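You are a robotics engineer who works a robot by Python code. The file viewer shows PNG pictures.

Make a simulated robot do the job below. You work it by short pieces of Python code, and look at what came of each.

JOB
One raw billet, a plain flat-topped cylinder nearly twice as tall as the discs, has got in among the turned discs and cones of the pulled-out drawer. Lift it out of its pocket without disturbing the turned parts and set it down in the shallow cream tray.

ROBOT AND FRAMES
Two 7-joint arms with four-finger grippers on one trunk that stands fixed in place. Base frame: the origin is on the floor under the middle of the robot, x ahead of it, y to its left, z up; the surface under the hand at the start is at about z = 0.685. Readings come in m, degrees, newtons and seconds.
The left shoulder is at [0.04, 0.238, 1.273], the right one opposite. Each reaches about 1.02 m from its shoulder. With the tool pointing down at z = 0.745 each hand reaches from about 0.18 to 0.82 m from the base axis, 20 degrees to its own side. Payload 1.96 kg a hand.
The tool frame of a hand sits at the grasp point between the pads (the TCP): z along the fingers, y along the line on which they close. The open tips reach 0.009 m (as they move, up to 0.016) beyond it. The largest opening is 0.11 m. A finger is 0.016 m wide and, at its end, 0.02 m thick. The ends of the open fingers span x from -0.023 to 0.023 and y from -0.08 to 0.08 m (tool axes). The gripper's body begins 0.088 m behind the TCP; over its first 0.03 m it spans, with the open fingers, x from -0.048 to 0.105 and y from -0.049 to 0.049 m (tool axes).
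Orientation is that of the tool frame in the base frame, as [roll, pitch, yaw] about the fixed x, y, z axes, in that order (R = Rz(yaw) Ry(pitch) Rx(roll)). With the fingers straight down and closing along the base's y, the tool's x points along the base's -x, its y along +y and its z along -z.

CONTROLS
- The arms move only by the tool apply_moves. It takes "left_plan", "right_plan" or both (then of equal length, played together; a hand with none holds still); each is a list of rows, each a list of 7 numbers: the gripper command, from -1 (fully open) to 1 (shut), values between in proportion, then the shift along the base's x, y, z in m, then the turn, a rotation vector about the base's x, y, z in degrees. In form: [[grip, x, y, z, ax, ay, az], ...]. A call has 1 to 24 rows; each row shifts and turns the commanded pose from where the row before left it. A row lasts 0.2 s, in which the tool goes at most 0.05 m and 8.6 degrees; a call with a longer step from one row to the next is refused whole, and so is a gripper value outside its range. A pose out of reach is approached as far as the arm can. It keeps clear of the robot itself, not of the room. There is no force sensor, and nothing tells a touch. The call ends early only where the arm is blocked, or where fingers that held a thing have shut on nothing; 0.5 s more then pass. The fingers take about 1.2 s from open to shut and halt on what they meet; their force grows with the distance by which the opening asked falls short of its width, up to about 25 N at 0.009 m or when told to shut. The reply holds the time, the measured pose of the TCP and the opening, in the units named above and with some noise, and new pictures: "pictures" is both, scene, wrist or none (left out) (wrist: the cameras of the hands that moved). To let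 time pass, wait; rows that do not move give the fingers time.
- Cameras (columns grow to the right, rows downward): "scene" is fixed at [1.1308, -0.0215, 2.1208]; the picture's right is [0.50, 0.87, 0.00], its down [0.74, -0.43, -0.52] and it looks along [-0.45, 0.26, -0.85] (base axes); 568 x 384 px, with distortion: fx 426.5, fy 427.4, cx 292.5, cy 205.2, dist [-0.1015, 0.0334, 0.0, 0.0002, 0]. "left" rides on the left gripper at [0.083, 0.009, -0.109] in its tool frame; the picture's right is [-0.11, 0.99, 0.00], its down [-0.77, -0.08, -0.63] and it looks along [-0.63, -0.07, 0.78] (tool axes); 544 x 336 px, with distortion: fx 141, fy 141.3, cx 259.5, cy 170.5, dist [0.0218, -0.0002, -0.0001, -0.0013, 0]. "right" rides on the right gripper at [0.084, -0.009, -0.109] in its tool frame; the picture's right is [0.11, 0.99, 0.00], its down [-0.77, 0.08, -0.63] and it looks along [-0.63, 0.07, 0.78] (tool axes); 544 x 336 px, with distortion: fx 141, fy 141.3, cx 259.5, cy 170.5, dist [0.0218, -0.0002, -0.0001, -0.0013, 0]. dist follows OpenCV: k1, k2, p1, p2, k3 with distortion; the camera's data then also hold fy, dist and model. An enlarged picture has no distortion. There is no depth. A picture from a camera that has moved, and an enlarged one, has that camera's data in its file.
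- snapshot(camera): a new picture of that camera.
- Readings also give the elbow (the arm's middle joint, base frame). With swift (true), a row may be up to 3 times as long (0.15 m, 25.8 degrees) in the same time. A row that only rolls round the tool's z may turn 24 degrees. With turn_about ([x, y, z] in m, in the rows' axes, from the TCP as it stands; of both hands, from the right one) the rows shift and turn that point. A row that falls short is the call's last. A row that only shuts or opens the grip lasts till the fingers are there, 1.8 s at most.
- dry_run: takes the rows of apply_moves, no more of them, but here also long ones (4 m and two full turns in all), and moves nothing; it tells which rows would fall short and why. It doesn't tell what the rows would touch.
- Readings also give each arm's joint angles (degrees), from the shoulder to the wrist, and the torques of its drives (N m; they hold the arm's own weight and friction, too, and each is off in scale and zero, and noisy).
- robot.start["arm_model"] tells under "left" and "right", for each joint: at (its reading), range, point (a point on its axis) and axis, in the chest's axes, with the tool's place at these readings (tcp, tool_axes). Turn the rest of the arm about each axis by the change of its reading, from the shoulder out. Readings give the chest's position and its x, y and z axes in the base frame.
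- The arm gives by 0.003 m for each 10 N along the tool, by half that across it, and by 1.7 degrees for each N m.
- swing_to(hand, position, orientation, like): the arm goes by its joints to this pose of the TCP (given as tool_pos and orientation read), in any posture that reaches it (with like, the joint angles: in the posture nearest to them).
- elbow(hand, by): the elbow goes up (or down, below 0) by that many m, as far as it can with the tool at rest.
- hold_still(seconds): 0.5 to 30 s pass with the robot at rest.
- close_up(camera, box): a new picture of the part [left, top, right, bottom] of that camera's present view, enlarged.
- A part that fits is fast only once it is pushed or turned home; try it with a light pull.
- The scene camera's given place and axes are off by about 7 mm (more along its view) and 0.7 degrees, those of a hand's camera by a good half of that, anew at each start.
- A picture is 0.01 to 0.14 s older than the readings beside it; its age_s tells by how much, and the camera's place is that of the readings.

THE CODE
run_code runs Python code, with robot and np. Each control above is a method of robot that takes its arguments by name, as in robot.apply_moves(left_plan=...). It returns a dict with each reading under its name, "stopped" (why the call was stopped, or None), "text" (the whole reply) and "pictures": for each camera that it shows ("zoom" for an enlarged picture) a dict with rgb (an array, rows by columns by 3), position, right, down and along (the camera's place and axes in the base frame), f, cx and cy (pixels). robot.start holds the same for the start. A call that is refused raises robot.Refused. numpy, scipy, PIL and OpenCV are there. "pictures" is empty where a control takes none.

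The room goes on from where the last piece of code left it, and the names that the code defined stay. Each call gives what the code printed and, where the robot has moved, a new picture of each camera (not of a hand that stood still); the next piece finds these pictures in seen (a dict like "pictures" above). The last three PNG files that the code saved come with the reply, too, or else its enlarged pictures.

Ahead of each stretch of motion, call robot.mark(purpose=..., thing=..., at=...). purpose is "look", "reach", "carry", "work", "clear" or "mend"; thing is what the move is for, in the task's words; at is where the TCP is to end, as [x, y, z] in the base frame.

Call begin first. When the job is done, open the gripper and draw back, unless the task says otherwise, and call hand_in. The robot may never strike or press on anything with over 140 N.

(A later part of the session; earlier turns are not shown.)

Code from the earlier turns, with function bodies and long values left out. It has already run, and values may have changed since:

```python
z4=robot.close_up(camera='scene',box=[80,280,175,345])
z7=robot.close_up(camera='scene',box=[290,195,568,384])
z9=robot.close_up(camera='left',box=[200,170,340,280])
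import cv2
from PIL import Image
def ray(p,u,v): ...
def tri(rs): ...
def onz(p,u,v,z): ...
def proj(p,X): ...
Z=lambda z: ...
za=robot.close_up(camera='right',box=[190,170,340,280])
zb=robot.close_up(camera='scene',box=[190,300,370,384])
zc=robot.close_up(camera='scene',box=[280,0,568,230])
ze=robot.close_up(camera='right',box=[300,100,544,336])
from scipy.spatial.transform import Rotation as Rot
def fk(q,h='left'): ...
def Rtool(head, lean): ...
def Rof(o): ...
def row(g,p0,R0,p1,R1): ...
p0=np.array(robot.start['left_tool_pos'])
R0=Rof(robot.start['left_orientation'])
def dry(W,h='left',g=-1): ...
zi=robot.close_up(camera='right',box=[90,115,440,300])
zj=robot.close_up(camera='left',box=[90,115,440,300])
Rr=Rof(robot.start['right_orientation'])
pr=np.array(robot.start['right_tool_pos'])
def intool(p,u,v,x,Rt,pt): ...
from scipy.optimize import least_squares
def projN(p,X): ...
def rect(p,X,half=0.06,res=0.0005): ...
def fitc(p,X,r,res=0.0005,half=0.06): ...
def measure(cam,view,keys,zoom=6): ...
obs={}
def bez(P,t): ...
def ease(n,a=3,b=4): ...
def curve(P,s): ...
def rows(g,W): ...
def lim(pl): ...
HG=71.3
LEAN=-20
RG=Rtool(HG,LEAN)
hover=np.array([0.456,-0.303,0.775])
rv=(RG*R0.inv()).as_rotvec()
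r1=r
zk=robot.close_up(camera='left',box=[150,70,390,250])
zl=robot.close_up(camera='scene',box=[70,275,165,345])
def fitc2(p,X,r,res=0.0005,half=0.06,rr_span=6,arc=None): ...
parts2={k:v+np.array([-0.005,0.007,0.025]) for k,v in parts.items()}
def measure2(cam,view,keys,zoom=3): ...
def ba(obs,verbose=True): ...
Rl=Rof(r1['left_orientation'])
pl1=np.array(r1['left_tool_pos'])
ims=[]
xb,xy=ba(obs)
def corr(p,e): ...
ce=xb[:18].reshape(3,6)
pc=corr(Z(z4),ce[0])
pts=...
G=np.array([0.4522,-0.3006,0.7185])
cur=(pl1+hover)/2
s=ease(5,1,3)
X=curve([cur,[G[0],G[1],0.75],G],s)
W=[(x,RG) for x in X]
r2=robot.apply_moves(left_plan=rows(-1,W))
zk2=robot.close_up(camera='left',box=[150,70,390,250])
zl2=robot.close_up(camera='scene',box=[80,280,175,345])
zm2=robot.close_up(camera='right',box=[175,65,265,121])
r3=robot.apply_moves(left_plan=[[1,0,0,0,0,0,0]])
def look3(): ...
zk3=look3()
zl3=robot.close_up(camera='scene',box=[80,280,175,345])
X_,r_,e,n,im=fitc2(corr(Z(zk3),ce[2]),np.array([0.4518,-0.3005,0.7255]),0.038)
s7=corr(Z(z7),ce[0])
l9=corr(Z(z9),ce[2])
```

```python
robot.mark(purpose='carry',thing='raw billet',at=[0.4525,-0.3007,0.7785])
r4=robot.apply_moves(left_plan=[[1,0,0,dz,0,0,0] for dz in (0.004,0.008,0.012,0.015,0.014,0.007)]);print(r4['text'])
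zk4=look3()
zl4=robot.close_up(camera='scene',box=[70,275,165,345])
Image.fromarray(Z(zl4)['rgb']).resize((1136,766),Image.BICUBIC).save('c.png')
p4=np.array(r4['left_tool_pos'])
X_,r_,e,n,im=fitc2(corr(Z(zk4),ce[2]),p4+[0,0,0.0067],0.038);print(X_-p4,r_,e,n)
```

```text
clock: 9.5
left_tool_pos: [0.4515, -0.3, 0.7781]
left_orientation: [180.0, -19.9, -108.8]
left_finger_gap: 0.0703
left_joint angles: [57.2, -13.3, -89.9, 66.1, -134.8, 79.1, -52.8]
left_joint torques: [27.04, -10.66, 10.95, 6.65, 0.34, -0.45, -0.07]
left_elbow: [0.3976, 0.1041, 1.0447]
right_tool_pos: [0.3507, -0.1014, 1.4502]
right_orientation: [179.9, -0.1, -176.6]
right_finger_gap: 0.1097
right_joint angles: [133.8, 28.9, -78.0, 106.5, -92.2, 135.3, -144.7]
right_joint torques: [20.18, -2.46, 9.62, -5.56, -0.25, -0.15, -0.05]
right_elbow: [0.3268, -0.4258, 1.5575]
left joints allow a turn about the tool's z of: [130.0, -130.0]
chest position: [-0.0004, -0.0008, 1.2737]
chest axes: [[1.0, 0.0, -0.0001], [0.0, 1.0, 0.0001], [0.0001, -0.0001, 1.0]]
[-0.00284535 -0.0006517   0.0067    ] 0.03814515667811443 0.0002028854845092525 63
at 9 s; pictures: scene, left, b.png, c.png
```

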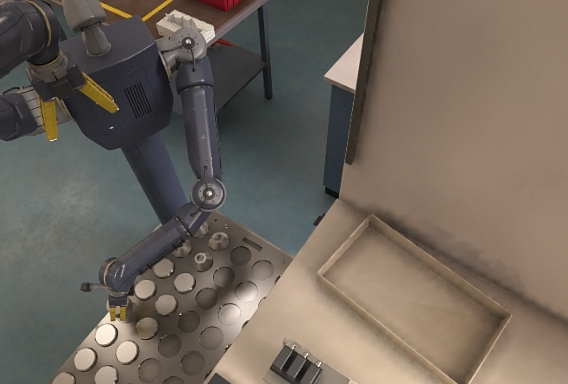

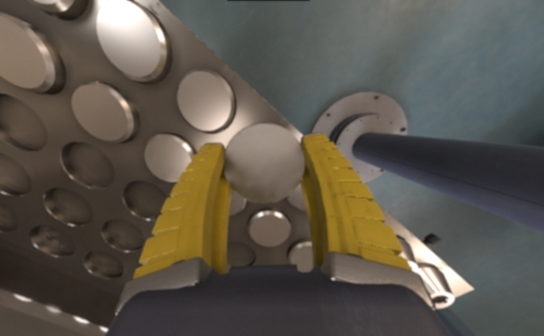

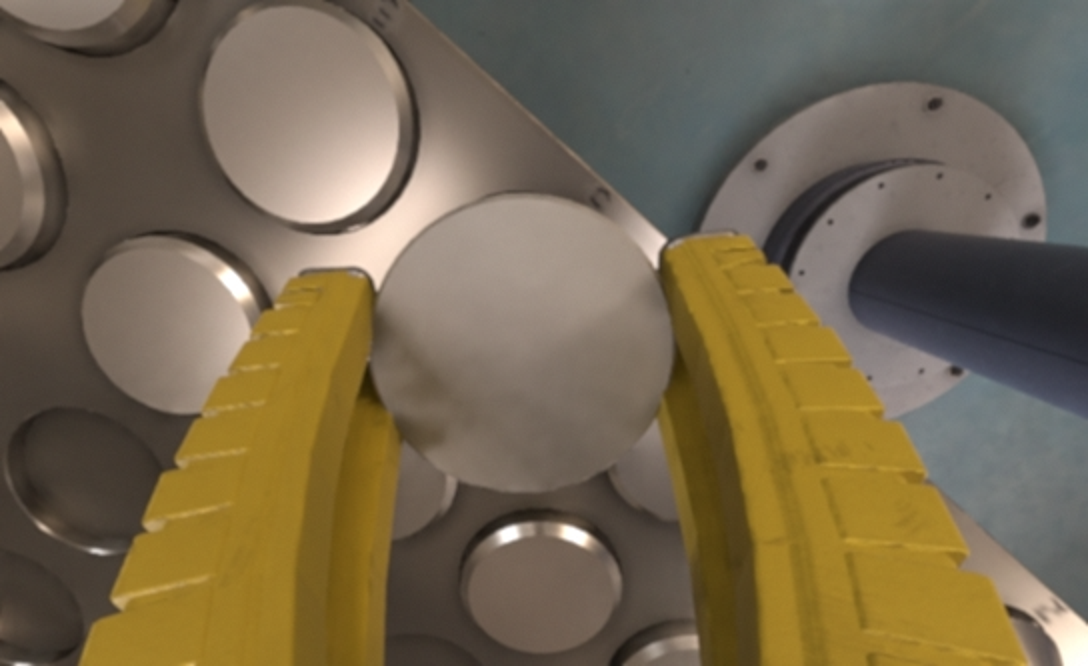

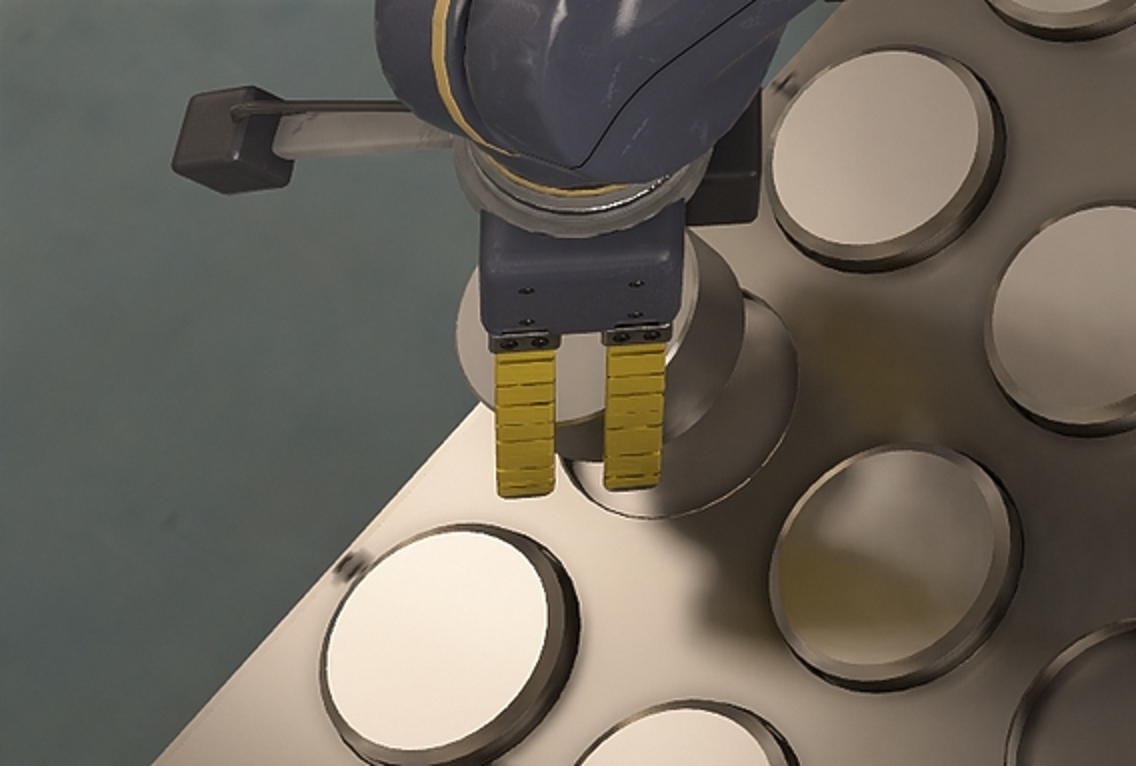

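```python
pc=corr(Z(zl4),ce[0])
def circ(pc,pts,z,r=0.0385):
    P=np.array([onz(pc,u,v,z) for u,v in pts]);return least_squares(lambda q:np.hypot(P[:,0]-q[0],P[:,1]-q[1])-r,[.451,-.3]).x.round(4)
top=np.array([(456,340),(468,383),(490,408),(560,422),(600,411),(472,280),(672,345)])/2
bot=np.array([(744,330),(730,378),(700,417),(668,439),(600,461),(560,459)])/2
print('top',circ(pc,top,p4[2]+0.0062))
for h in (0.032,0.036,0.04,0.044):print(h,circ(pc,bot,p4[2]+0.0062-h))
TC={n:onz(s7,u,v,1.171) for n,(u,v) in dict(a=(54,152),b=(157,37),c=(442,237),d=(352,390)).items()};print(TC)
tl=TC['d']-TC['a'];tl/=np.linalg.norm(tl);tw=np.cross([0,0,1],tl)
PL=(TC['a']+TC['b'])/2+0.078*tl-0.012*tw;print(PL)
print('wall',onz(corr(Z(zc),ce[0]),137,332,1.118),onz(corr(Z(zc),ce[0]),147,274,1.305),onz(corr(Z(zc),ce[0]),157,277,1.305))
def ikstep(q,p,R):
    q=np.array(q,float)
    for it in range(8):
        t,M,P,A=fk(q);e=np.r_[p-t,(R*Rot.from_matrix(M).inv()).as_rotvec()]
        J=np.vstack([np.cross(A,t-P).T,A.T]);q+=np.degrees(np.linalg.pinv(J)@e)
    return q
def clear(q):
    t,M,P,A=fk(q);L=np.vstack([P[5]+np.outer(np.linspace(0,0.33,34),A[4]),np.linspace(P[3],P[5],30)])
    return min(np.hypot(L[:,0]-x,L[:,1]-y).min() for x,y in [(0.637,0.405),(0.655,0.393),(0.668,0.402)])
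q=robot.start['left_joint angles'];s=ease(22);X=curve([p0,[0.45,0.10,1.02],[0.465,-0.27,0.93],hover],s)
for i in range(len(s)): q=ikstep(q,X[i],Rot.from_rotvec(rv*min(1,s[i]/0.9))*R0)
print('pred',q.round(1),r1['left_joint angles'])
HP=215;RP=Rtool(HP,LEAN)
mid=np.array([0.70,0.275,1.255])
s=ease(23,3,3);X=curve([p4,[0.46,-0.25,0.98],[0.46,0.2,1.27],mid],s)
Wc=[(X[i],Rtool(HG+(HP-HG)*s[i],LEAN)) for i in range(len(s))];print(lim(rows(1,Wc)))
s2=ease(8,1,2);X2=curve([mid,[PL[0],PL[1],1.25],[PL[0],PL[1],1.24],[PL[0],PL[1],1.15]],s2);W2=[(x,RP) for x in X2]
q=r4['left_joint angles']
for p,R in Wc+W2[1:]:
    q=ikstep(q,p,R);P=fk(q)[2];print(p.round(3),round(p@[.895,.446,0],3),q.round(0),'elbow',P[3].round(2),'wrist',P[5].round(2),round(clear(q),3))
print(dry(Wc[::2]+W2,g=1))
```

```text
top [ 0.4493 -0.3004]
0.032 [ 0.4533 -0.2997]
0.036 [ 0.4515 -0.3005]
0.04 [ 0.4497 -0.3013]
0.044 [ 0.4478 -0.3021]
{'a': array([0.8163, 0.2237, 1.171 ]), 'b': array([0.746 , 0.4299, 1.171 ]), 'c': array([1.1341, 0.5583, 1.171 ]), 'd': array([1.2051, 0.3542, 1.171 ])}
[0.85891421 0.34024349 1.171     ]
wall [0.6399 0.4075 1.118 ] [0.6516 0.3983 1.305 ] [0.6639 0.4082 1.305 ]
pred [  57.3  -13.8  -90.2   64.3 -133.8   78.   -53.5] [57.3, -14.1, -90.0, 63.7, -133.6, 78.4, -54.1]
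(np.float64(0.04260676542398934), np.float64(7.185000000000035))
[ 0.452 -0.3    0.778] 0.27 [  57.  -13.  -90.   66. -135.   79.  -53.] elbow [0.4  0.11 1.04] wrist [ 0.48 -0.23  0.99] 0.373
[ 0.452 -0.297  0.788] 0.272 [  58.  -12.  -89.   69. -136.   80.  -50.] elbow [0.4  0.11 1.05] wrist [ 0.47 -0.22  1.  ] 0.367
[ 0.453 -0.29   0.808] 0.276 [  59.  -11.  -89.   73. -138.   82.  -44.] elbow [0.41 0.12 1.05] wrist [ 0.47 -0.21  1.02] 0.353
[ 0.454 -0.276  0.837] 0.283 [  61.   -8.  -88.   80. -140.   85.  -36.] elbow [0.42 0.14 1.06] wrist [ 0.46 -0.2   1.05] 0.333
[ 0.456 -0.253  0.873] 0.295 [  63.   -5.  -86.   88. -143.   89.  -26.] elbow [0.43 0.17 1.08] wrist [ 0.46 -0.18  1.09] 0.308
[ 0.458 -0.228  0.907] 0.308 [  65.   -2.  -85.   95. -146.   93.  -18.] elbow [0.44 0.19 1.09] wrist [ 0.45 -0.15  1.12] 0.284
[ 0.46  -0.2    0.939] 0.323 [  67.    2.  -83.  101. -148.   98.  -10.] elbow [0.45 0.22 1.1 ] wrist [ 0.44 -0.12  1.15] 0.261
[ 0.463 -0.171  0.97 ] 0.338 [  69.    5.  -81.  107. -150.  103.   -3.] elbow [0.46 0.24 1.12] wrist [ 0.44 -0.1   1.18] 0.239
[ 0.467 -0.14   1.   ] 0.355 [  71.    8.  -79.  112. -151.  107.    3.] elbow [0.46 0.26 1.14] wrist [ 0.43 -0.07  1.21] 0.219
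[ 0.472 -0.109  1.028] 0.374 [  74.   11.  -77.  116. -152.  112.    9.] elbow [0.46 0.29 1.16] wrist [ 0.43 -0.04  1.24] 0.2
[ 0.477 -0.076  1.055] 0.393 [  76.   14.  -75.  119. -152.  116.   13.] elbow [0.47 0.31 1.18] wrist [ 0.42 -0.02  1.27] 0.183
[ 0.484 -0.044  1.081] 0.414 [  78.   17.  -73.  122. -152.  120.   17.] elbow [0.47 0.33 1.19] wrist [0.42 0.01 1.3 ] 0.169
[ 0.492 -0.01   1.107] 0.436 [  81.   20.  -71.  123. -151.  124.   21.] elbow [0.46 0.36 1.21] wrist [0.43 0.03 1.32] 0.159
[0.501 0.024 1.131] 0.459 [  83.   23.  -69.  124. -151.  128.   23.] elbow [0.46 0.38 1.23] wrist [0.43 0.06 1.34] 0.155
[0.512 0.058 1.154] 0.484 [  85.   27.  -68.  124. -150.  131.   25.] elbow [0.45 0.41 1.25] wrist [0.44 0.08 1.37] 0.158
[0.526 0.092 1.176] 0.511 [  88.   30.  -67.  122. -150.  133.   27.] elbow [0.44 0.43 1.27] wrist [0.45 0.11 1.39] 0.167
[0.541 0.126 1.196] 0.541 [  90.   33.  -67.  120. -149.  136.   27.] elbow [0.43 0.45 1.29] wrist [0.46 0.13 1.41] 0.177
[0.56  0.159 1.215] 0.572 [  93.   36.  -68.  117. -150.  137.   28.] elbow [0.42 0.47 1.3 ] wrist [0.48 0.16 1.43] 0.181
[0.583 0.191 1.231] 0.607 [  95.   38.  -69.  112. -151.  139.   27.] elbow [0.41 0.48 1.32] wrist [0.51 0.18 1.44] 0.176
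[0.61  0.221 1.244] 0.645 [  97.   39.  -71.  106. -152.  140.   27.] elbow [0.4  0.49 1.33] wrist [0.54 0.2  1.46] 0.163
[0.643 0.247 1.252] 0.686 [  99.   38.  -73.   99. -154.  140.   27.] elbow [0.4  0.49 1.34] wrist [0.57 0.22 1.47] 0.143
[0.67  0.263 1.255] 0.717 [  99.   37.  -74.   92. -156.  139.   27.] elbow [0.41 0.48 1.34] wrist [0.6  0.22 1.47] 0.125
[0.69  0.272 1.255] 0.739 [ 100.   36.  -75.   88. -157.  139.   27.] elbow [0.41 0.47 1.35] wrist [0.62 0.23 1.47] 0.113
[0.7   0.275 1.255] 0.749 [ 100.   35.  -76.   85. -157.  139.   27.] elbow [0.41 0.46 1.35] wrist [0.64 0.23 1.47] 0.108
[0.717 0.282 1.254] 0.768 [  99.   34.  -76.   81. -157.  137.   26.] elbow [0.42 0.46 1.35] wrist [0.65 0.24 1.47] 0.098
[0.752 0.296 1.253] 0.805 [  99.   31.  -75.   72. -157.  133.   22.] elbow [0.43 0.44 1.34] wrist [0.69 0.25 1.47] 0.08
[0.787 0.311 1.25 ] 0.843 [  99.   28.  -75.   62. -157.  129.   18.] elbow [0.44 0.42 1.34] wrist [0.72 0.27 1.46] 0.067
[0.821 0.325 1.243] 0.879 [  99.   24.  -74.   50. -157.  123.   13.] elbow [0.45 0.39 1.34] wrist [0.76 0.28 1.46] 0.058
[0.849 0.336 1.223] 0.91 [  97.   20.  -72.   38. -157.  117.   10.] elbow [0.46 0.36 1.34] wrist [0.79 0.29 1.44] 0.058
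[0.858 0.34  1.188] 0.92 [  94.   19.  -71.   36. -157.  113.   11.] elbow [0.47 0.36 1.32] wrist [0.79 0.3  1.4 ] 0.056
[0.859 0.34  1.163] 0.92 [  92.   20.  -70.   38. -157.  111.   13.] elbow [0.46 0.36 1.3 ] wrist [0.8  0.3  1.38] 0.053
[0.859 0.34  1.15 ] 0.92 [  91.   21.  -70.   39. -157.  111.   14.] elbow [0.46 0.36 1.29] wrist [0.8  0.3  1.36] 0.052
every row is in reach
at 9 s; pictures: scene
```

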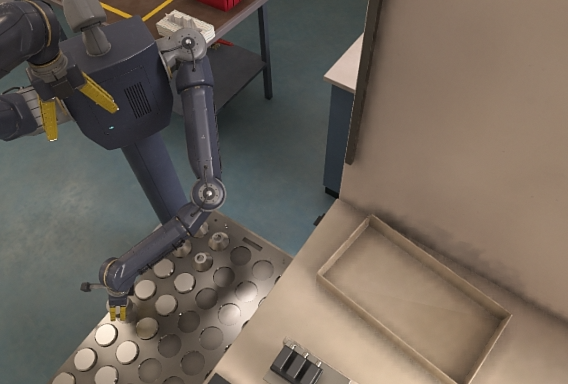

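```python
zf=robot.close_up(camera='scene',box=[80,165,260,300]);pf=corr(Z(zf),ce[0])
im=cv2.resize(pf['rgb'],None,fx=2,fy=2,interpolation=cv2.INTER_CUBIC)
t,M,P,A=fk(r4['left_joint angles']);out=np.cross(A[4],A[3]);out*=np.sign(out@(P[3]-P[1]))
for d in np.arange(0,0.35,0.05):
    for o in (-0.05,-0.04,-0.03,0,0.03,0.04,0.05):
        u=2*proj(pf,P[5]+d*A[4]+o*out);cv2.circle(im,(int(u[0]),int(u[1])),3,(0,255,0) if o else (255,0,0),-1)
Image.fromarray(im).save('a.png')
def sim(HP,PLx,ctrl,pw=1,verbose=False,mid=mid):
    s=ease(23,3,3);X=curve([p4]+ctrl+[mid],s)
    Wc=[(X[i],Rtool(HG+(HP-HG)*s[i]**pw,LEAN)) for i in range(len(s))]
    X2=curve([mid,[*PLx[:2],1.25],[*PLx[:2],1.23],[*PLx[:2],1.155]],ease(8,1,2));W2=[(x,Rtool(HP,LEAN)) for x in X2]
    q=r4['left_joint angles'];c=1;j4=180
    for p,R in Wc+W2[1:]:
        q=ikstep(q,p,R);c=min(c,clear(q));j4=min(j4,q[3])
    return round(c,3),round(j4),q.round(0),fk(q)[2][3].round(2)
c0=(TC['a']+TC['b'])/2
for HP_ in (215,225):
  for dl,dw in ((0.078,0.012),(0.085,0.018)):
    for ctrl in ([[0.46,-0.25,0.98],[0.46,0.2,1.27]],[[0.47,-0.28,0.98],[0.60,-0.05,1.29]],[[0.46,-0.2,0.9],[0.40,0.33,1.22]]):
        print(HP_,dl,dw,ctrl,sim(HP_,c0+dl*tl-dw*tw,ctrl))
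```

```text
215 0.078 0.012 [[0.46, -0.25, 0.98], [0.46, 0.2, 1.27]] (np.float64(0.053), 36, array([  91.,   20.,  -70.,   39., -157.,  111.,   14.]), array([0.46, 0.36, 1.3 ]))
215 0.078 0.012 [[0.47, -0.28, 0.98], [0.6, -0.05, 1.29]] (np.float64(0.052), 36, array([  92.,   20.,  -71.,   39., -156.,  111.,   14.]), array([0.46, 0.36, 1.3 ]))
215 0.078 0.012 [[0.46, -0.2, 0.9], [0.4, 0.33, 1.22]] (np.float64(0.053), 36, array([  91.,   20.,  -69.,   39., -158.,  111.,   13.]), array([0.46, 0.36, 1.29]))
215 0.085 0.018 [[0.46, -0.25, 0.98], [0.46, 0.2, 1.27]] (np.float64(0.061), 30, array([  92.,   18.,  -70.,   34., -157.,  109.,   12.]), array([0.47, 0.34, 1.3 ]))
215 0.085 0.018 [[0.47, -0.28, 0.98], [0.6, -0.05, 1.29]] (np.float64(0.061), 30, array([  92.,   18.,  -71.,   34., -156.,  109.,   13.]), array([0.47, 0.34, 1.3 ]))
215 0.085 0.018 [[0.46, -0.2, 0.9], [0.4, 0.33, 1.22]] (np.float64(0.062), 30, array([  92.,   18.,  -69.,   34., -158.,  109.,   12.]), array([0.47, 0.34, 1.3 ]))
225 0.078 0.012 [[0.46, -0.25, 0.98], [0.46, 0.2, 1.27]] (np.float64(0.066), 31, array([  92.,   18.,  -71.,   34., -160.,  113.,   21.]), array([0.47, 0.34, 1.3 ]))
225 0.078 0.012 [[0.47, -0.28, 0.98], [0.6, -0.05, 1.29]] (np.float64(0.066), 31, array([  93.,   18.,  -72.,   34., -159.,  112.,   21.]), array([0.47, 0.34, 1.3 ]))
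225 0.078 0.012 [[0.46, -0.2, 0.9], [0.4, 0.33, 1.22]] (np.float64(0.066), 31, array([  92.,   17.,  -70.,   34., -161.,  113.,   20.]), array([0.47, 0.34, 1.3 ]))
225 0.085 0.018 [[0.46, -0.25, 0.98], [0.46, 0.2, 1.27]] (np.float64(0.07), 22, array([  93.,   14.,  -70.,   27., -159.,  110.,   19.]), array([0.47, 0.32, 1.31]))
225 0.085 0.018 [[0.47, -0.28, 0.98], [0.6, -0.05, 1.29]] (np.float64(0.07), 22, array([  93.,   14.,  -71.,   27., -158.,  110.,   19.]), array([0.47, 0.32, 1.31]))
225 0.085 0.018 [[0.46, -0.2, 0.9], [0.4, 0.33, 1.22]] (np.float64(0.071), 22, array([  93.,   14.,  -69.,   27., -160.,  110.,   19.]), array([0.47, 0.32, 1.31]))
at 9 s; pictures: a.png
```

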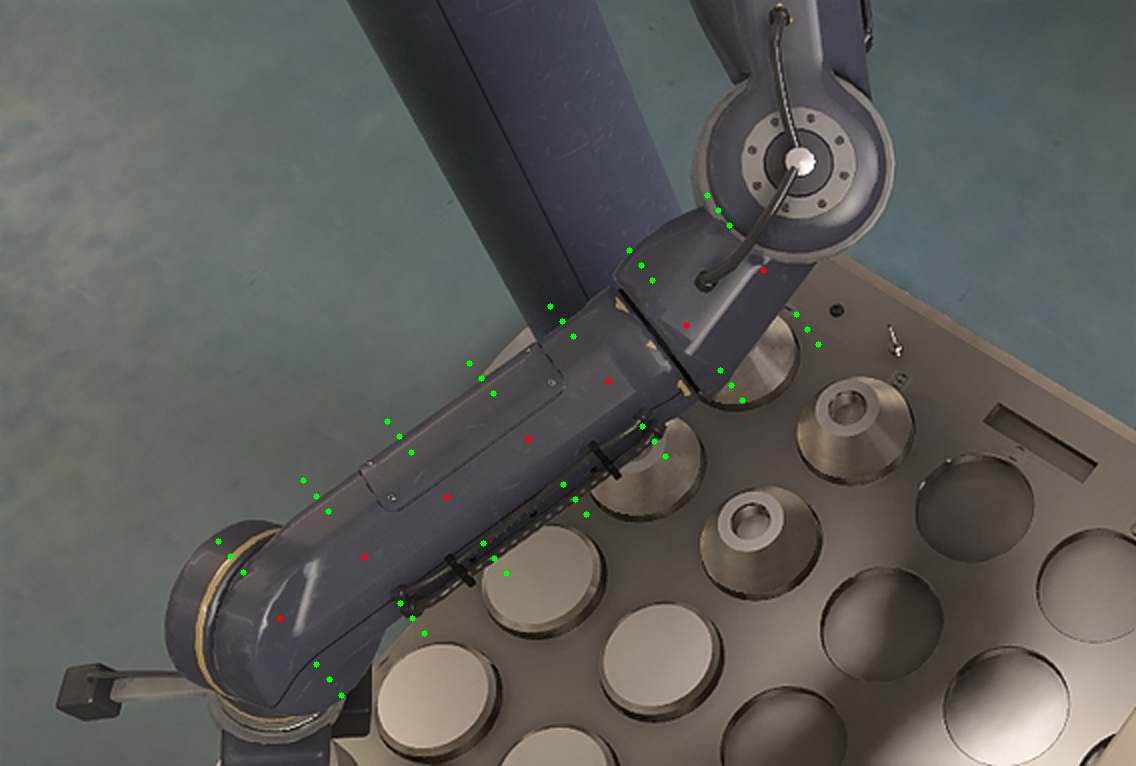

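```python
HP=225;RP=Rtool(HP,LEAN)
mid=np.array([0.80,0.312,1.24])
s=ease(24,2,3);X=curve([p4,[0.46,-0.25,0.97],[0.42,0.17,1.33],mid],s)
Wc=[(X[i],Rtool(HG+(HP-HG)*s[i],LEAN)) for i in range(len(s))];print(lim(rows(1,Wc)))
q=r4['left_joint angles']
for p,R in Wc:
    q=ikstep(q,p,R);P=fk(q)[2];print(p.round(3),round(p@[.895,.446,0],3),q.round(0),'wrist',P[5].round(2),round(clear(q),3))
d=dry(Wc[::2]+[([0.85,0.337,1.22],RP),([PL[0],PL[1],1.15],RP)],g=1);print(d)
ok=all(p[2]>1.2 or p@[.895,.446,0]<0.6 for p,R in Wc);print(ok)
if ok and d.startswith('every'):
    robot.mark(purpose='carry',thing='raw billet',at=[PL[0],PL[1],1.156])
    r5=robot.apply_moves(left_plan=rows(1,Wc));print(r5['text'])
```

```text
(np.float64(0.04445805368943264), np.float64(7.148837209302353))
[ 0.452 -0.3    0.778] 0.27 [  57.  -13.  -90.   66. -135.   79.  -53.] wrist [ 0.48 -0.23  0.99] 0.373
[ 0.452 -0.296  0.792] 0.273 [  58.  -12.  -89.   69. -136.   80.  -49.] wrist [ 0.47 -0.22  1.01] 0.364
[ 0.453 -0.285  0.82 ] 0.278 [  60.  -10.  -88.   76. -139.   83.  -41.] wrist [ 0.47 -0.21  1.03] 0.345
[ 0.453 -0.264  0.859] 0.288 [  62.   -6.  -87.   85. -142.   87.  -31.] wrist [ 0.46 -0.19  1.07] 0.319
[ 0.454 -0.24   0.896] 0.3 [  64.   -3.  -85.   92. -145.   92.  -22.] wrist [ 0.45 -0.16  1.11] 0.294
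[ 0.455 -0.213  0.932] 0.313 [  67.    0.  -83.   99. -147.   96.  -13.] wrist [ 0.44 -0.14  1.15] 0.271
[ 0.458 -0.185  0.966] 0.327 [  69.    3.  -82.  105. -149.  101.   -6.] wrist [ 0.43 -0.11  1.18] 0.249
[ 0.461 -0.155  0.999] 0.343 [  71.    6.  -79.  111. -150.  106.    0.] wrist [ 0.43 -0.08  1.21] 0.228
[ 0.465 -0.124  1.03 ] 0.361 [  74.    9.  -77.  115. -150.  111.    6.] wrist [ 0.42 -0.06  1.24] 0.208
[ 0.471 -0.092  1.061] 0.38 [  76.   12.  -75.  118. -150.  115.   11.] wrist [ 0.42 -0.03  1.27] 0.19
[ 0.478 -0.059  1.09 ] 0.402 [  79.   15.  -73.  121. -150.  120.   15.] wrist [ 0.42 -0.    1.3 ] 0.174
[ 0.487 -0.025  1.117] 0.425 [  82.   18.  -71.  122. -149.  123.   18.] wrist [0.43 0.02 1.33] 0.161
[0.499 0.009 1.143] 0.45 [  84.   22.  -69.  123. -148.  127.   21.] wrist [0.43 0.05 1.36] 0.154
[0.513 0.043 1.167] 0.478 [  87.   25.  -67.  122. -148.  130.   23.] wrist [0.44 0.07 1.38] 0.155
[0.53  0.078 1.19 ] 0.509 [  89.   28.  -67.  120. -147.  132.   23.] wrist [0.45 0.1  1.4 ] 0.162
[0.55  0.113 1.209] 0.542 [  91.   31.  -67.  117. -148.  134.   24.] wrist [0.47 0.12 1.42] 0.172
[0.573 0.147 1.226] 0.578 [  94.   34.  -68.  114. -148.  135.   24.] wrist [0.5  0.15 1.44] 0.174
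[0.6   0.179 1.239] 0.617 [  96.   36.  -69.  108. -149.  136.   23.] wrist [0.52 0.17 1.45] 0.168
[0.631 0.21  1.248] 0.658 [  97.   37.  -71.  102. -151.  137.   23.] wrist [0.55 0.19 1.46] 0.154
[0.665 0.238 1.253] 0.701 [  98.   36.  -73.   95. -153.  136.   23.] wrist [0.59 0.21 1.47] 0.133
[0.701 0.264 1.254] 0.745 [  99.   35.  -74.   86. -155.  136.   23.] wrist [0.63 0.23 1.47] 0.11
[0.74  0.286 1.251] 0.79 [  99.   32.  -75.   76. -157.  134.   23.] wrist [0.68 0.24 1.47] 0.088
[0.77  0.3   1.246] 0.823 [  99.   29.  -76.   66. -159.  132.   23.] wrist [0.71 0.25 1.46] 0.077
[0.79  0.308 1.242] 0.844 [  99.   26.  -76.   59. -160.  130.   24.] wrist [0.73 0.25 1.46] 0.072
[0.8   0.312 1.24 ] 0.855 [  99.   25.  -76.   55. -160.  129.   24.] wrist [0.74 0.26 1.45] 0.071
every row is in reach
True
clock: 14.7
left_tool_pos: [0.8006, 0.3109, 1.2403]
left_orientation: [-179.8, -19.8, 44.8]
left_finger_gap: 0.0703
left_joint angles: [104.7, 25.4, -90.6, 55.1, -142.0, 119.2, 31.6]
left_joint torques: [38.19, -1.73, 10.4, -1.13, -0.88, -0.6, -0.11]
left_elbow: [0.4401, 0.3973, 1.3782]
right_tool_pos: [0.3506, -0.101, 1.4503]
right_orientation: [179.9, -0.1, -176.6]
right_finger_gap: 0.1097
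right_joint angles: [133.8, 28.9, -78.0, 106.5, -92.2, 135.3, -144.7]
right_joint torques: [18.93, -1.77, 9.92, -5.5, -0.19, -0.26, -0.05]
right_elbow: [0.3268, -0.4258, 1.5575]
left joints allow a turn about the tool's z of: [210.0, -150.0]
chest position: [-0.0004, -0.0005, 1.2737]
chest axes: [[1.0, 0.0, -0.0001], [0.0, 1.0, -0.0002], [0.0001, 0.0002, 1.0]]
at 15 s; pictures: scene, left
```

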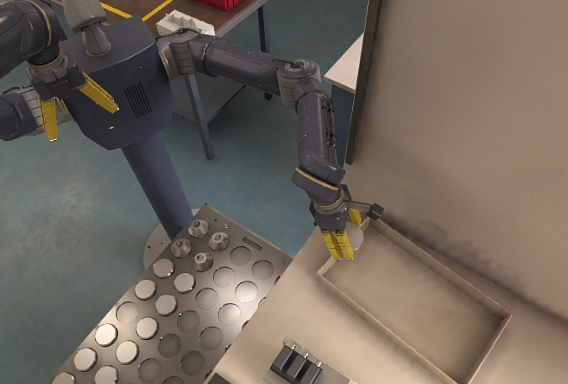

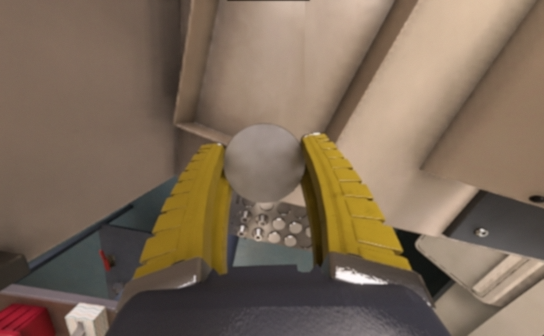

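```python
V5=seen['left'];p5=np.array(r5['left_tool_pos'])
y1=robot.close_up(camera='left',box=[150,0,430,175]);Image.fromarray(Z(y1)['rgb']).resize((1088,666),Image.BICUBIC).save('a.png')
y2=robot.close_up(camera='left',box=[150,85,250,150]);Image.fromarray(Z(y2)['rgb']).resize((1088,666),Image.BICUBIC).save('b.png')
y3=robot.close_up(camera='scene',box=[300,195,440,305]);Image.fromarray(Z(y3)['rgb']).resize((1136,766),Image.BICUBIC).save('c.png')
y4=robot.close_up(camera='left',box=[400,160,530,260])
y5=robot.close_up(camera='left',box=[150,70,390,250])
X_,r_,e,n,im=fitc2(corr(Z(y5),ce[2]),p5+[0,0,0.0067],0.038);print(X_-p5,r_,e,n)
```

```text
[0.00164584 0.00134739 0.0067    ] 0.03577672168051003 6.996789677128846e-05 53
at 15 s; pictures: a.png, b.png, c.png
```

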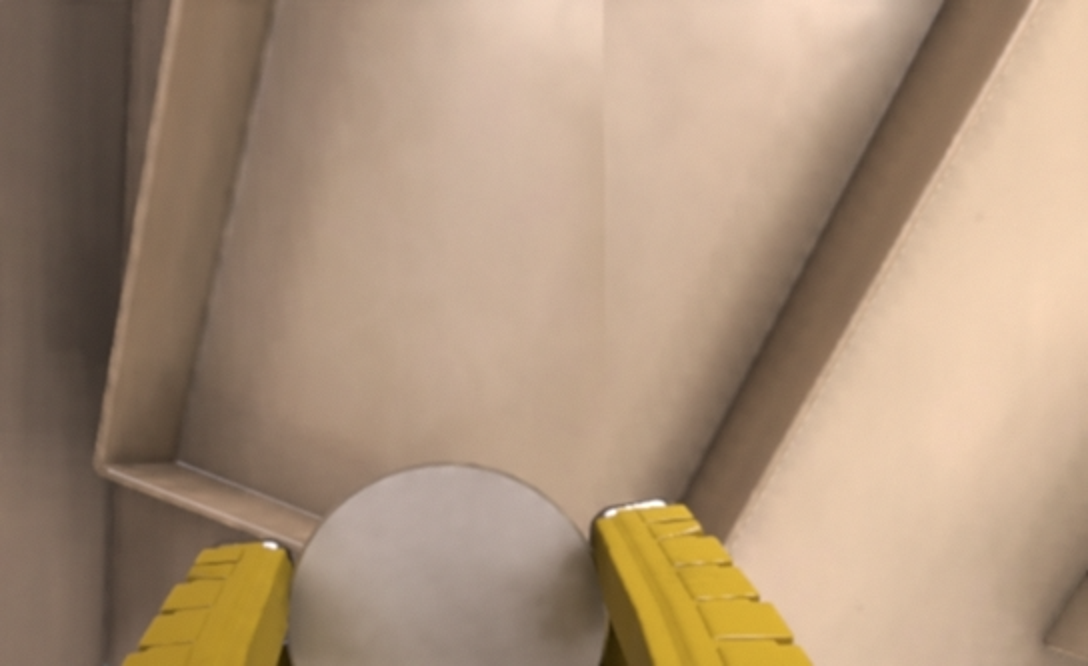

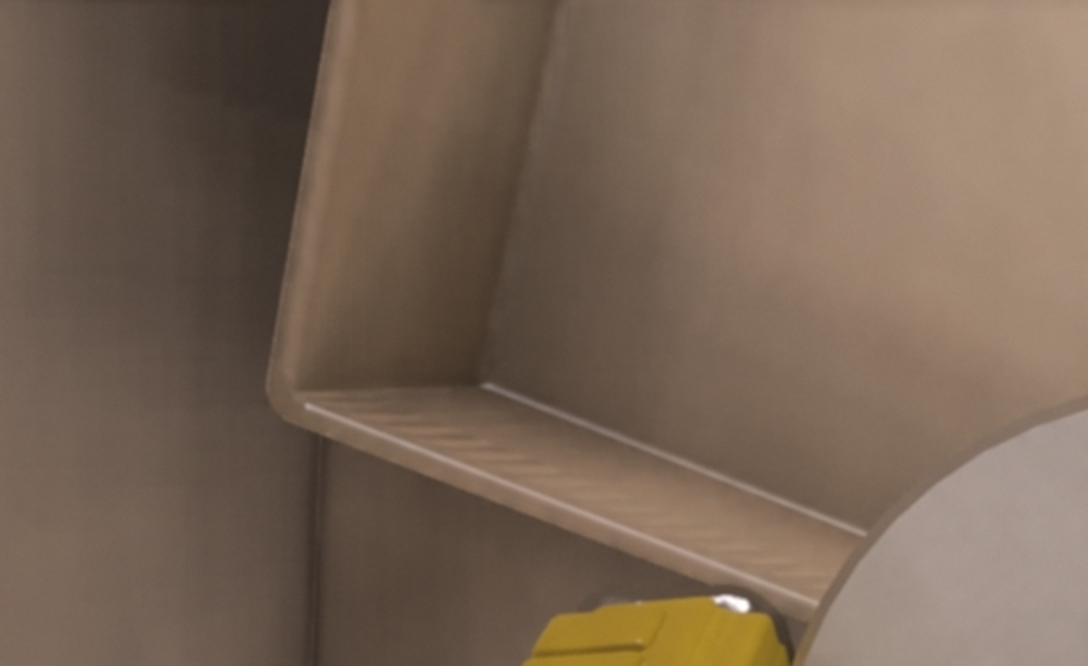

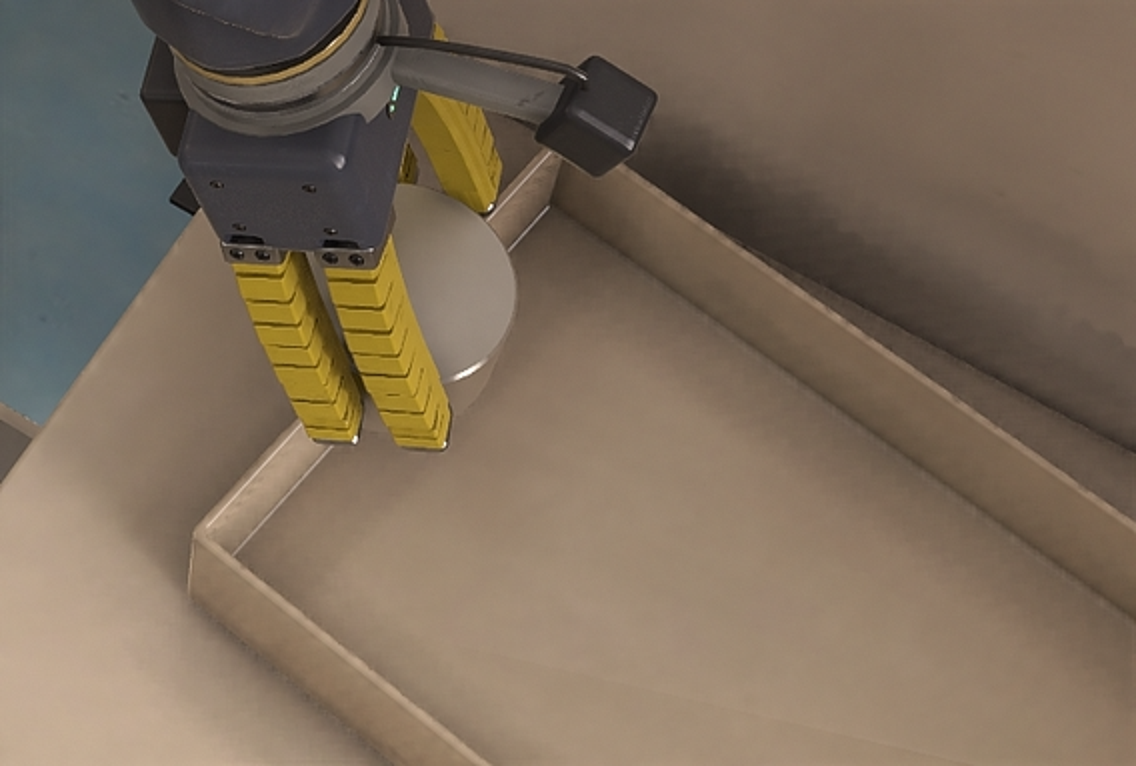

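```python
a1=corr(Z(y1),ce[2]);a2=corr(Z(y2),ce[2]);a3=corr(Z(y3),ce[0])
print('floor corner b',tri([ray(a2,481/2,385/2),ray(a3,551/2,204/2)]))
print('rim corner b',tri([ray(a2,270/2,412/2),ray(s7,157,36)]))
def tw_(p,pts,z,ax=None,sc=2):
    ax=tw if ax is None else ax
    return np.round([(onz(p,u/sc,v/sc,z)-c0)@ax for u,v in pts],4)
for z in (1.165,1.17,1.175,1.18):
    print('rim',z,'hand L',tw_(a1,[(169,0),(95,455)],z),'R',tw_(a1,[(1043,0),(735,540)],z),'| scene L',tw_(a3,[(622,163),(1136,526)],z),'R',tw_(a3,[(200,543),(476,765)],z))
for z in (1.115,1.12,1.125,1.13):
    print('floor',z,'hand L',tw_(a1,[(273,0),(178,460)],z),'R',tw_(a1,[(941,0),(684,497)],z),'near',tw_(a1,[(180,463),(320,517)],z,tl),'| scene L',tw_(a3,[(552,205),(1136,620)],z),'near',tw_(a3,[(550,207),(235,553)],z,tl))
print('rim inner',tw_(a1,[(182,0),(107,460)],1.172),tw_(a1,[(1031,0),(727,540)],1.172))
Image.fromarray(Z(y4)['rgb']).resize((1088,666),Image.BICUBIC).save('a.png')
Image.fromarray(Z(y5)['rgb']).resize((1088,666),Image.BICUBIC).save('b.png')
```

```text
floor corner b (array([0.7697, 0.4073, 1.1713]), [0.0001, 0.0001])
rim corner b (array([0.725 , 0.4538, 1.1187]), [0.002, 0.002])
rim 1.165 hand L [0.1108 0.1105] R [-0.1145 -0.1143] | scene L [0.1153 0.1133] R [-0.1069 -0.1073]
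rim 1.17 hand L [0.1079 0.1076] R [-0.1119 -0.1117] | scene L [0.1124 0.1104] R [-0.1086 -0.1091]
rim 1.175 hand L [0.105  0.1047] R [-0.1092 -0.1091] | scene L [0.1095 0.1075] R [-0.1103 -0.1108]
rim 1.18 hand L [0.102  0.1018] R [-0.1066 -0.1065] | scene L [0.1065 0.1046] R [-0.1121 -0.1126]
floor 1.115 hand L [0.1051 0.1038] R [-0.109  -0.1101] near [0.0048 0.0049] | scene L [0.1107 0.1101] near [0.003  0.0015]
floor 1.12 hand L [0.1028 0.1016] R [-0.1071 -0.1081] near [0.0056 0.0058] | scene L [0.108  0.1075] near [0.0041 0.0026]
floor 1.125 hand L [0.1006 0.0995] R [-0.105 -0.106] near [0.0066 0.0067] | scene L [0.1052 0.1047] near [0.0052 0.0037]
floor 1.13 hand L [0.0984 0.0973] R [-0.103  -0.1041] near [0.0075 0.0077] | scene L [0.1025 0.1019] near [0.0063 0.0048]
rim inner [0.1034 0.1022] [-0.1079 -0.1082]
at 15 s; pictures: a.png, b.png
```

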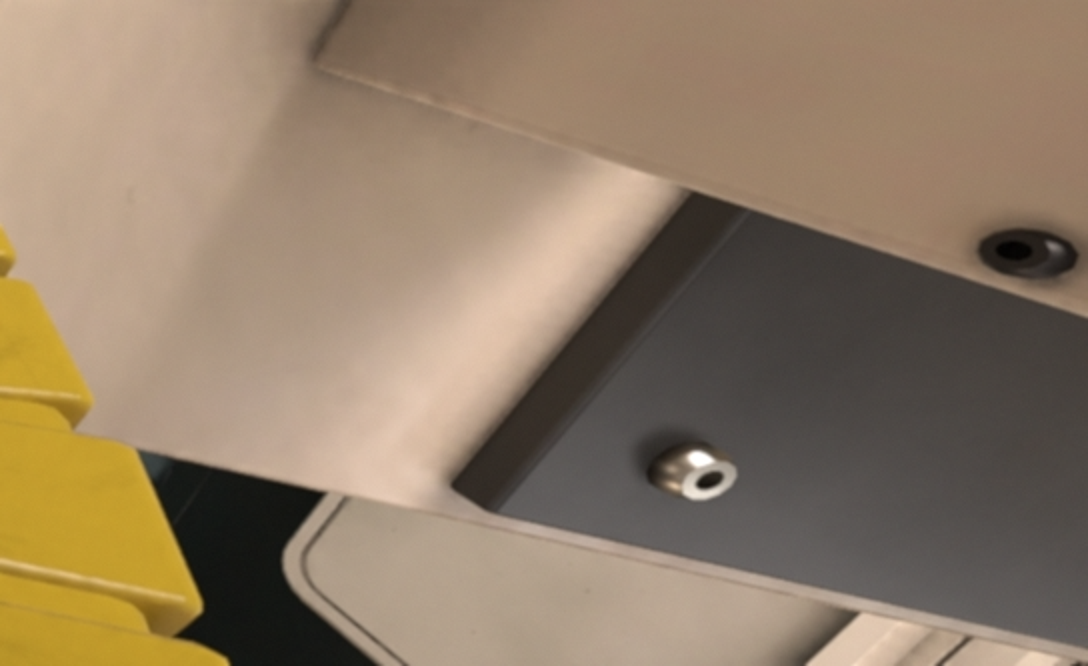

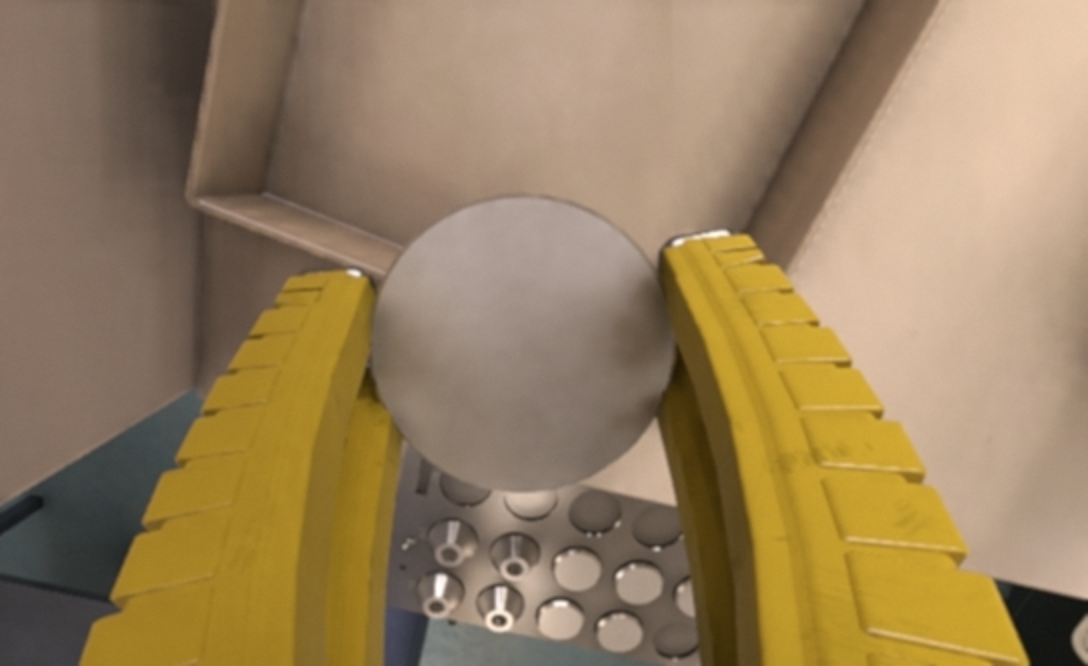

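```python
E=np.array([PL[0],PL[1],1.1515])
s=np.r_[0,np.cumsum([0.010,0.02,0.025,0.025,0.02,0.013,0.007,0.003])];s/=s[-1]
X=curve([p5,[E[0]-0.008,E[1]-0.004,1.236],[E[0],E[1],1.22],E],s)
W2=[(x,RP) for x in X];q=r5['left_joint angles']
for p,R in W2:
    q=ikstep(q,p,R);print(p.round(3),round((p-c0)@tl,3),q.round(0),round(clear(q),3))
d=dry(W2,g=1);print(d)
if d.startswith('every'):
    robot.mark(purpose='carry',thing='raw billet',at=list(E))
    r6=robot.apply_moves(left_plan=rows(1,W2));print(r6['text'])
    y6=robot.close_up(camera='left',box=[110,0,430,250]);Image.fromarray(Z(y6)['rgb']).resize((1088,666),Image.BICUBIC).save('a.png')
    y7=look3()
    y8=robot.close_up(camera='scene',box=[310,225,420,310]);Image.fromarray(Z(y8)['rgb']).resize((1136,766),Image.BICUBIC).save('c.png')
```

```text
[0.801 0.311 1.24 ] 0.013 [ 105.   25.  -91.   55. -142.  119.   32.] 0.072
[0.81  0.316 1.239] 0.024 [ 104.   24.  -91.   51. -142.  118.   30.] 0.07
[0.828 0.325 1.235] 0.044 [ 104.   21.  -90.   44. -141.  116.   27.] 0.068
[0.848 0.335 1.221] 0.066 [ 102.   18.  -90.   34. -141.  112.   23.] 0.07
[0.856 0.339 1.197] 0.075 [ 100.   17.  -89.   31. -141.  109.   23.] 0.07
[0.858 0.34  1.176] 0.077 [  98.   18.  -88.   32. -141.  107.   24.] 0.067
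[0.859 0.34  1.162] 0.078 [  97.   18.  -88.   33. -141.  107.   26.] 0.065
[0.859 0.34  1.155] 0.078 [  97.   18.  -88.   34. -141.  106.   26.] 0.064
[0.859 0.34  1.152] 0.078 [  96.   18.  -88.   34. -141.  106.   27.] 0.063
every row is in reach
clock: 16.7
left_tool_pos: [0.8604, 0.3411, 1.1526]
left_orientation: [-179.9, -20.0, 44.6]
left_finger_gap: 0.0707
left_joint angles: [96.7, 18.4, -88.7, 33.9, -140.0, 105.5, 26.4]
left_joint torques: [37.83, -0.26, 6.96, 0.06, -0.56, -0.62, -0.07]
left_elbow: [0.4635, 0.3445, 1.3244]
right_tool_pos: [0.3505, -0.1013, 1.4502]
right_orientation: [179.9, -0.1, -176.6]
right_finger_gap: 0.1097
right_joint angles: [133.8, 28.9, -78.0, 106.5, -92.2, 135.3, -144.7]
right_joint torques: [19.88, -2.1, 9.71, -5.6, -0.2, -0.18, -0.08]
right_elbow: [0.3268, -0.4258, 1.5575]
left joints allow a turn about the tool's z of: [200.0, -150.0]
chest position: [-0.0005, -0.0007, 1.2737]
chest axes: [[1.0, 0.0, 0.0], [0.0, 1.0, 0.0], [0.0, 0.0, 1.0]]
at 17 s; pictures: scene, left, a.png, b.png, c.png
```

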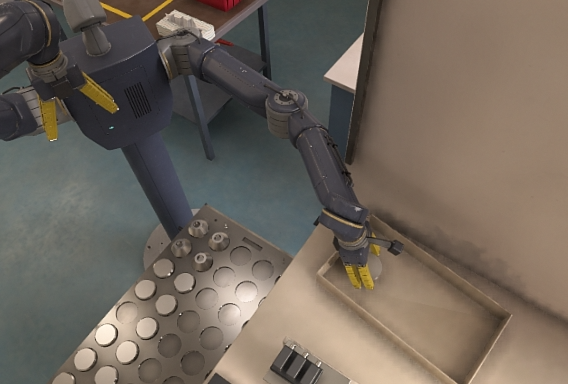

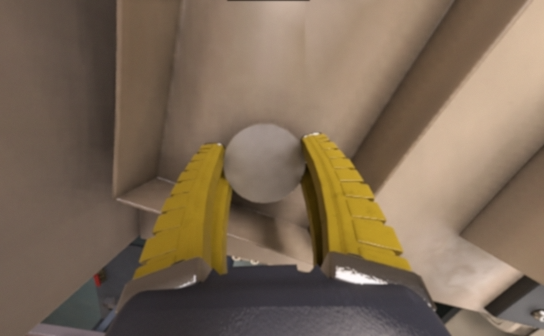

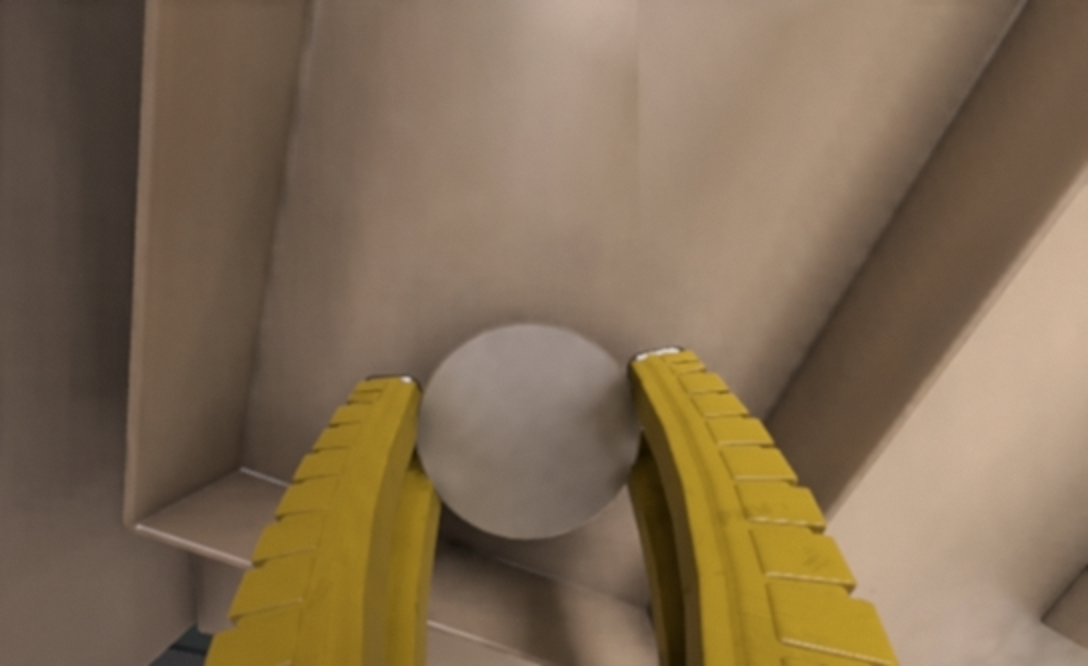

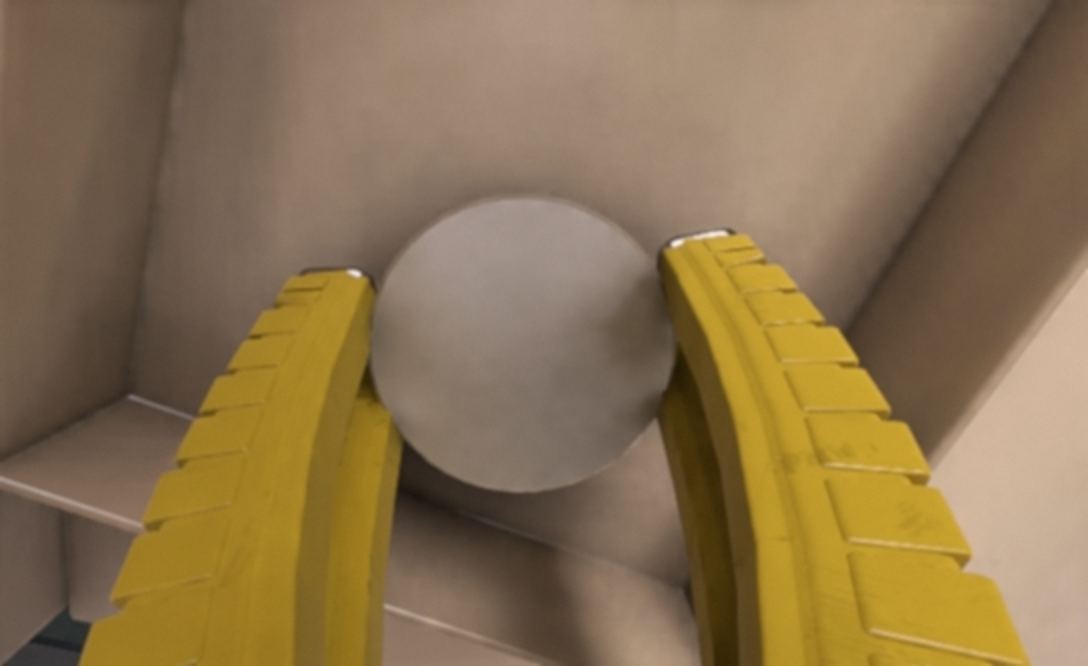

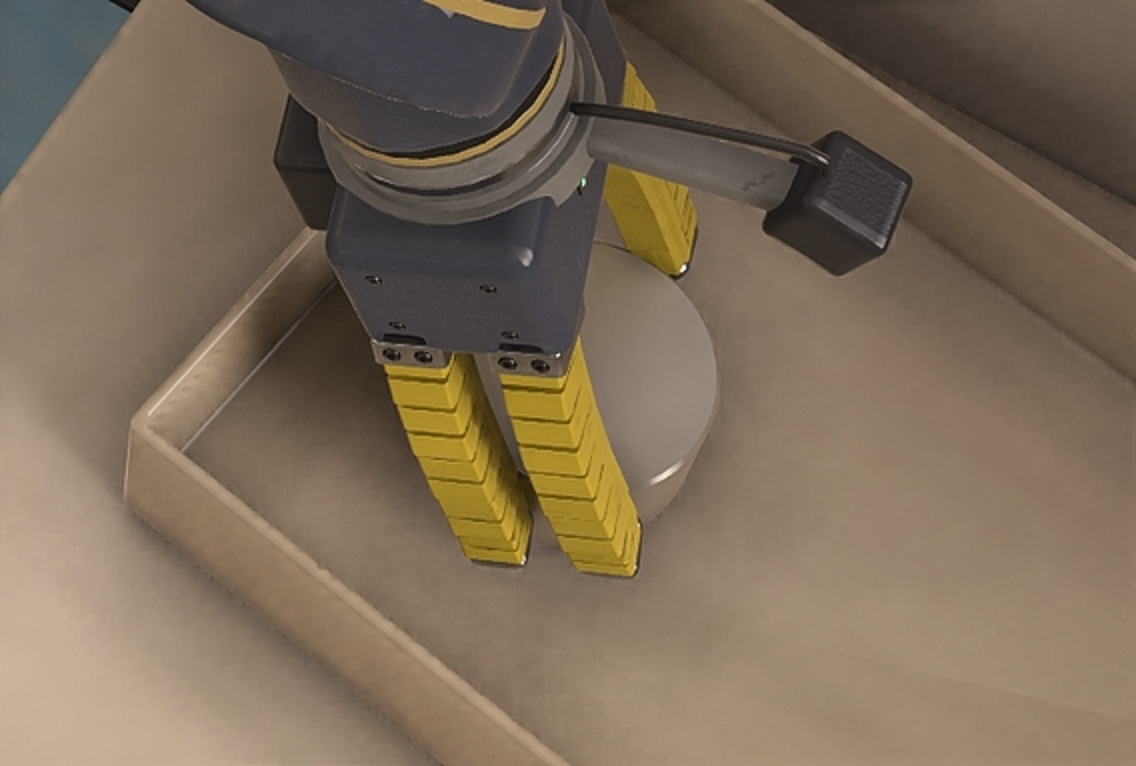

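```python
a6=corr(Z(y6),ce[2]);a7=corr(Z(y7),ce[2])
for z in (1.11,1.115,1.12,1.125):
    L1=tw_(a1,[(273,0),(178,460)],z);R1=tw_(a1,[(941,0),(684,497)],z);L2=tw_(a6,[(315,0),(241,467)],z);R2=tw_(a6,[(1026,0),(767,417),(647,605)],z)
    print(z,L1,R1,round(L1.mean()-R1.mean(),4),'|',L2,R2,round(L2.mean()-R2.mean(),4))
for z in (1.165,1.17,1.175):
    L1=tw_(a1,[(169,0),(95,455)],z);R1=tw_(a1,[(1043,0),(735,540)],z);L2=tw_(a6,[(143,0),(124,515)],z);R2=tw_(a6,[(1088,176),(828,520)],z)
    print('rim',z,round(L1.mean()-R1.mean(),4),round(L2.mean()-R2.mean(),4),L2,R2)
print(tri([ray(a2,481/2,385/2),ray(a7,128/2,396/2)]))
```

```text
1.11 [0.1073 0.106 ] [-0.111  -0.1121] 0.2182 | [0.1077 0.1095] [-0.115  -0.115  -0.1134] 0.2231
1.115 [0.1051 0.1038] [-0.109  -0.1101] 0.214 | [0.1046 0.1064] [-0.1117 -0.1117 -0.1101] 0.2167
1.12 [0.1028 0.1016] [-0.1071 -0.1081] 0.2098 | [0.1015 0.1033] [-0.1084 -0.1083 -0.1068] 0.2102
1.125 [0.1006 0.0995] [-0.105 -0.106] 0.2056 | [0.0984 0.1001] [-0.105  -0.105  -0.1036] 0.2038
rim 1.165 0.225 0.23 [0.113  0.1131] [-0.1172 -0.1166]
rim 1.17 0.2196 0.2202 [0.1082 0.1083] [-0.1123 -0.1117]
rim 1.175 0.214 0.2105 [0.1035 0.1036] [-0.1072 -0.1067]
(array([0.7536, 0.4263, 1.12  ]), [0.0004, 0.0004])
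at 17 s; pictures: none, as the robot has not moved
```

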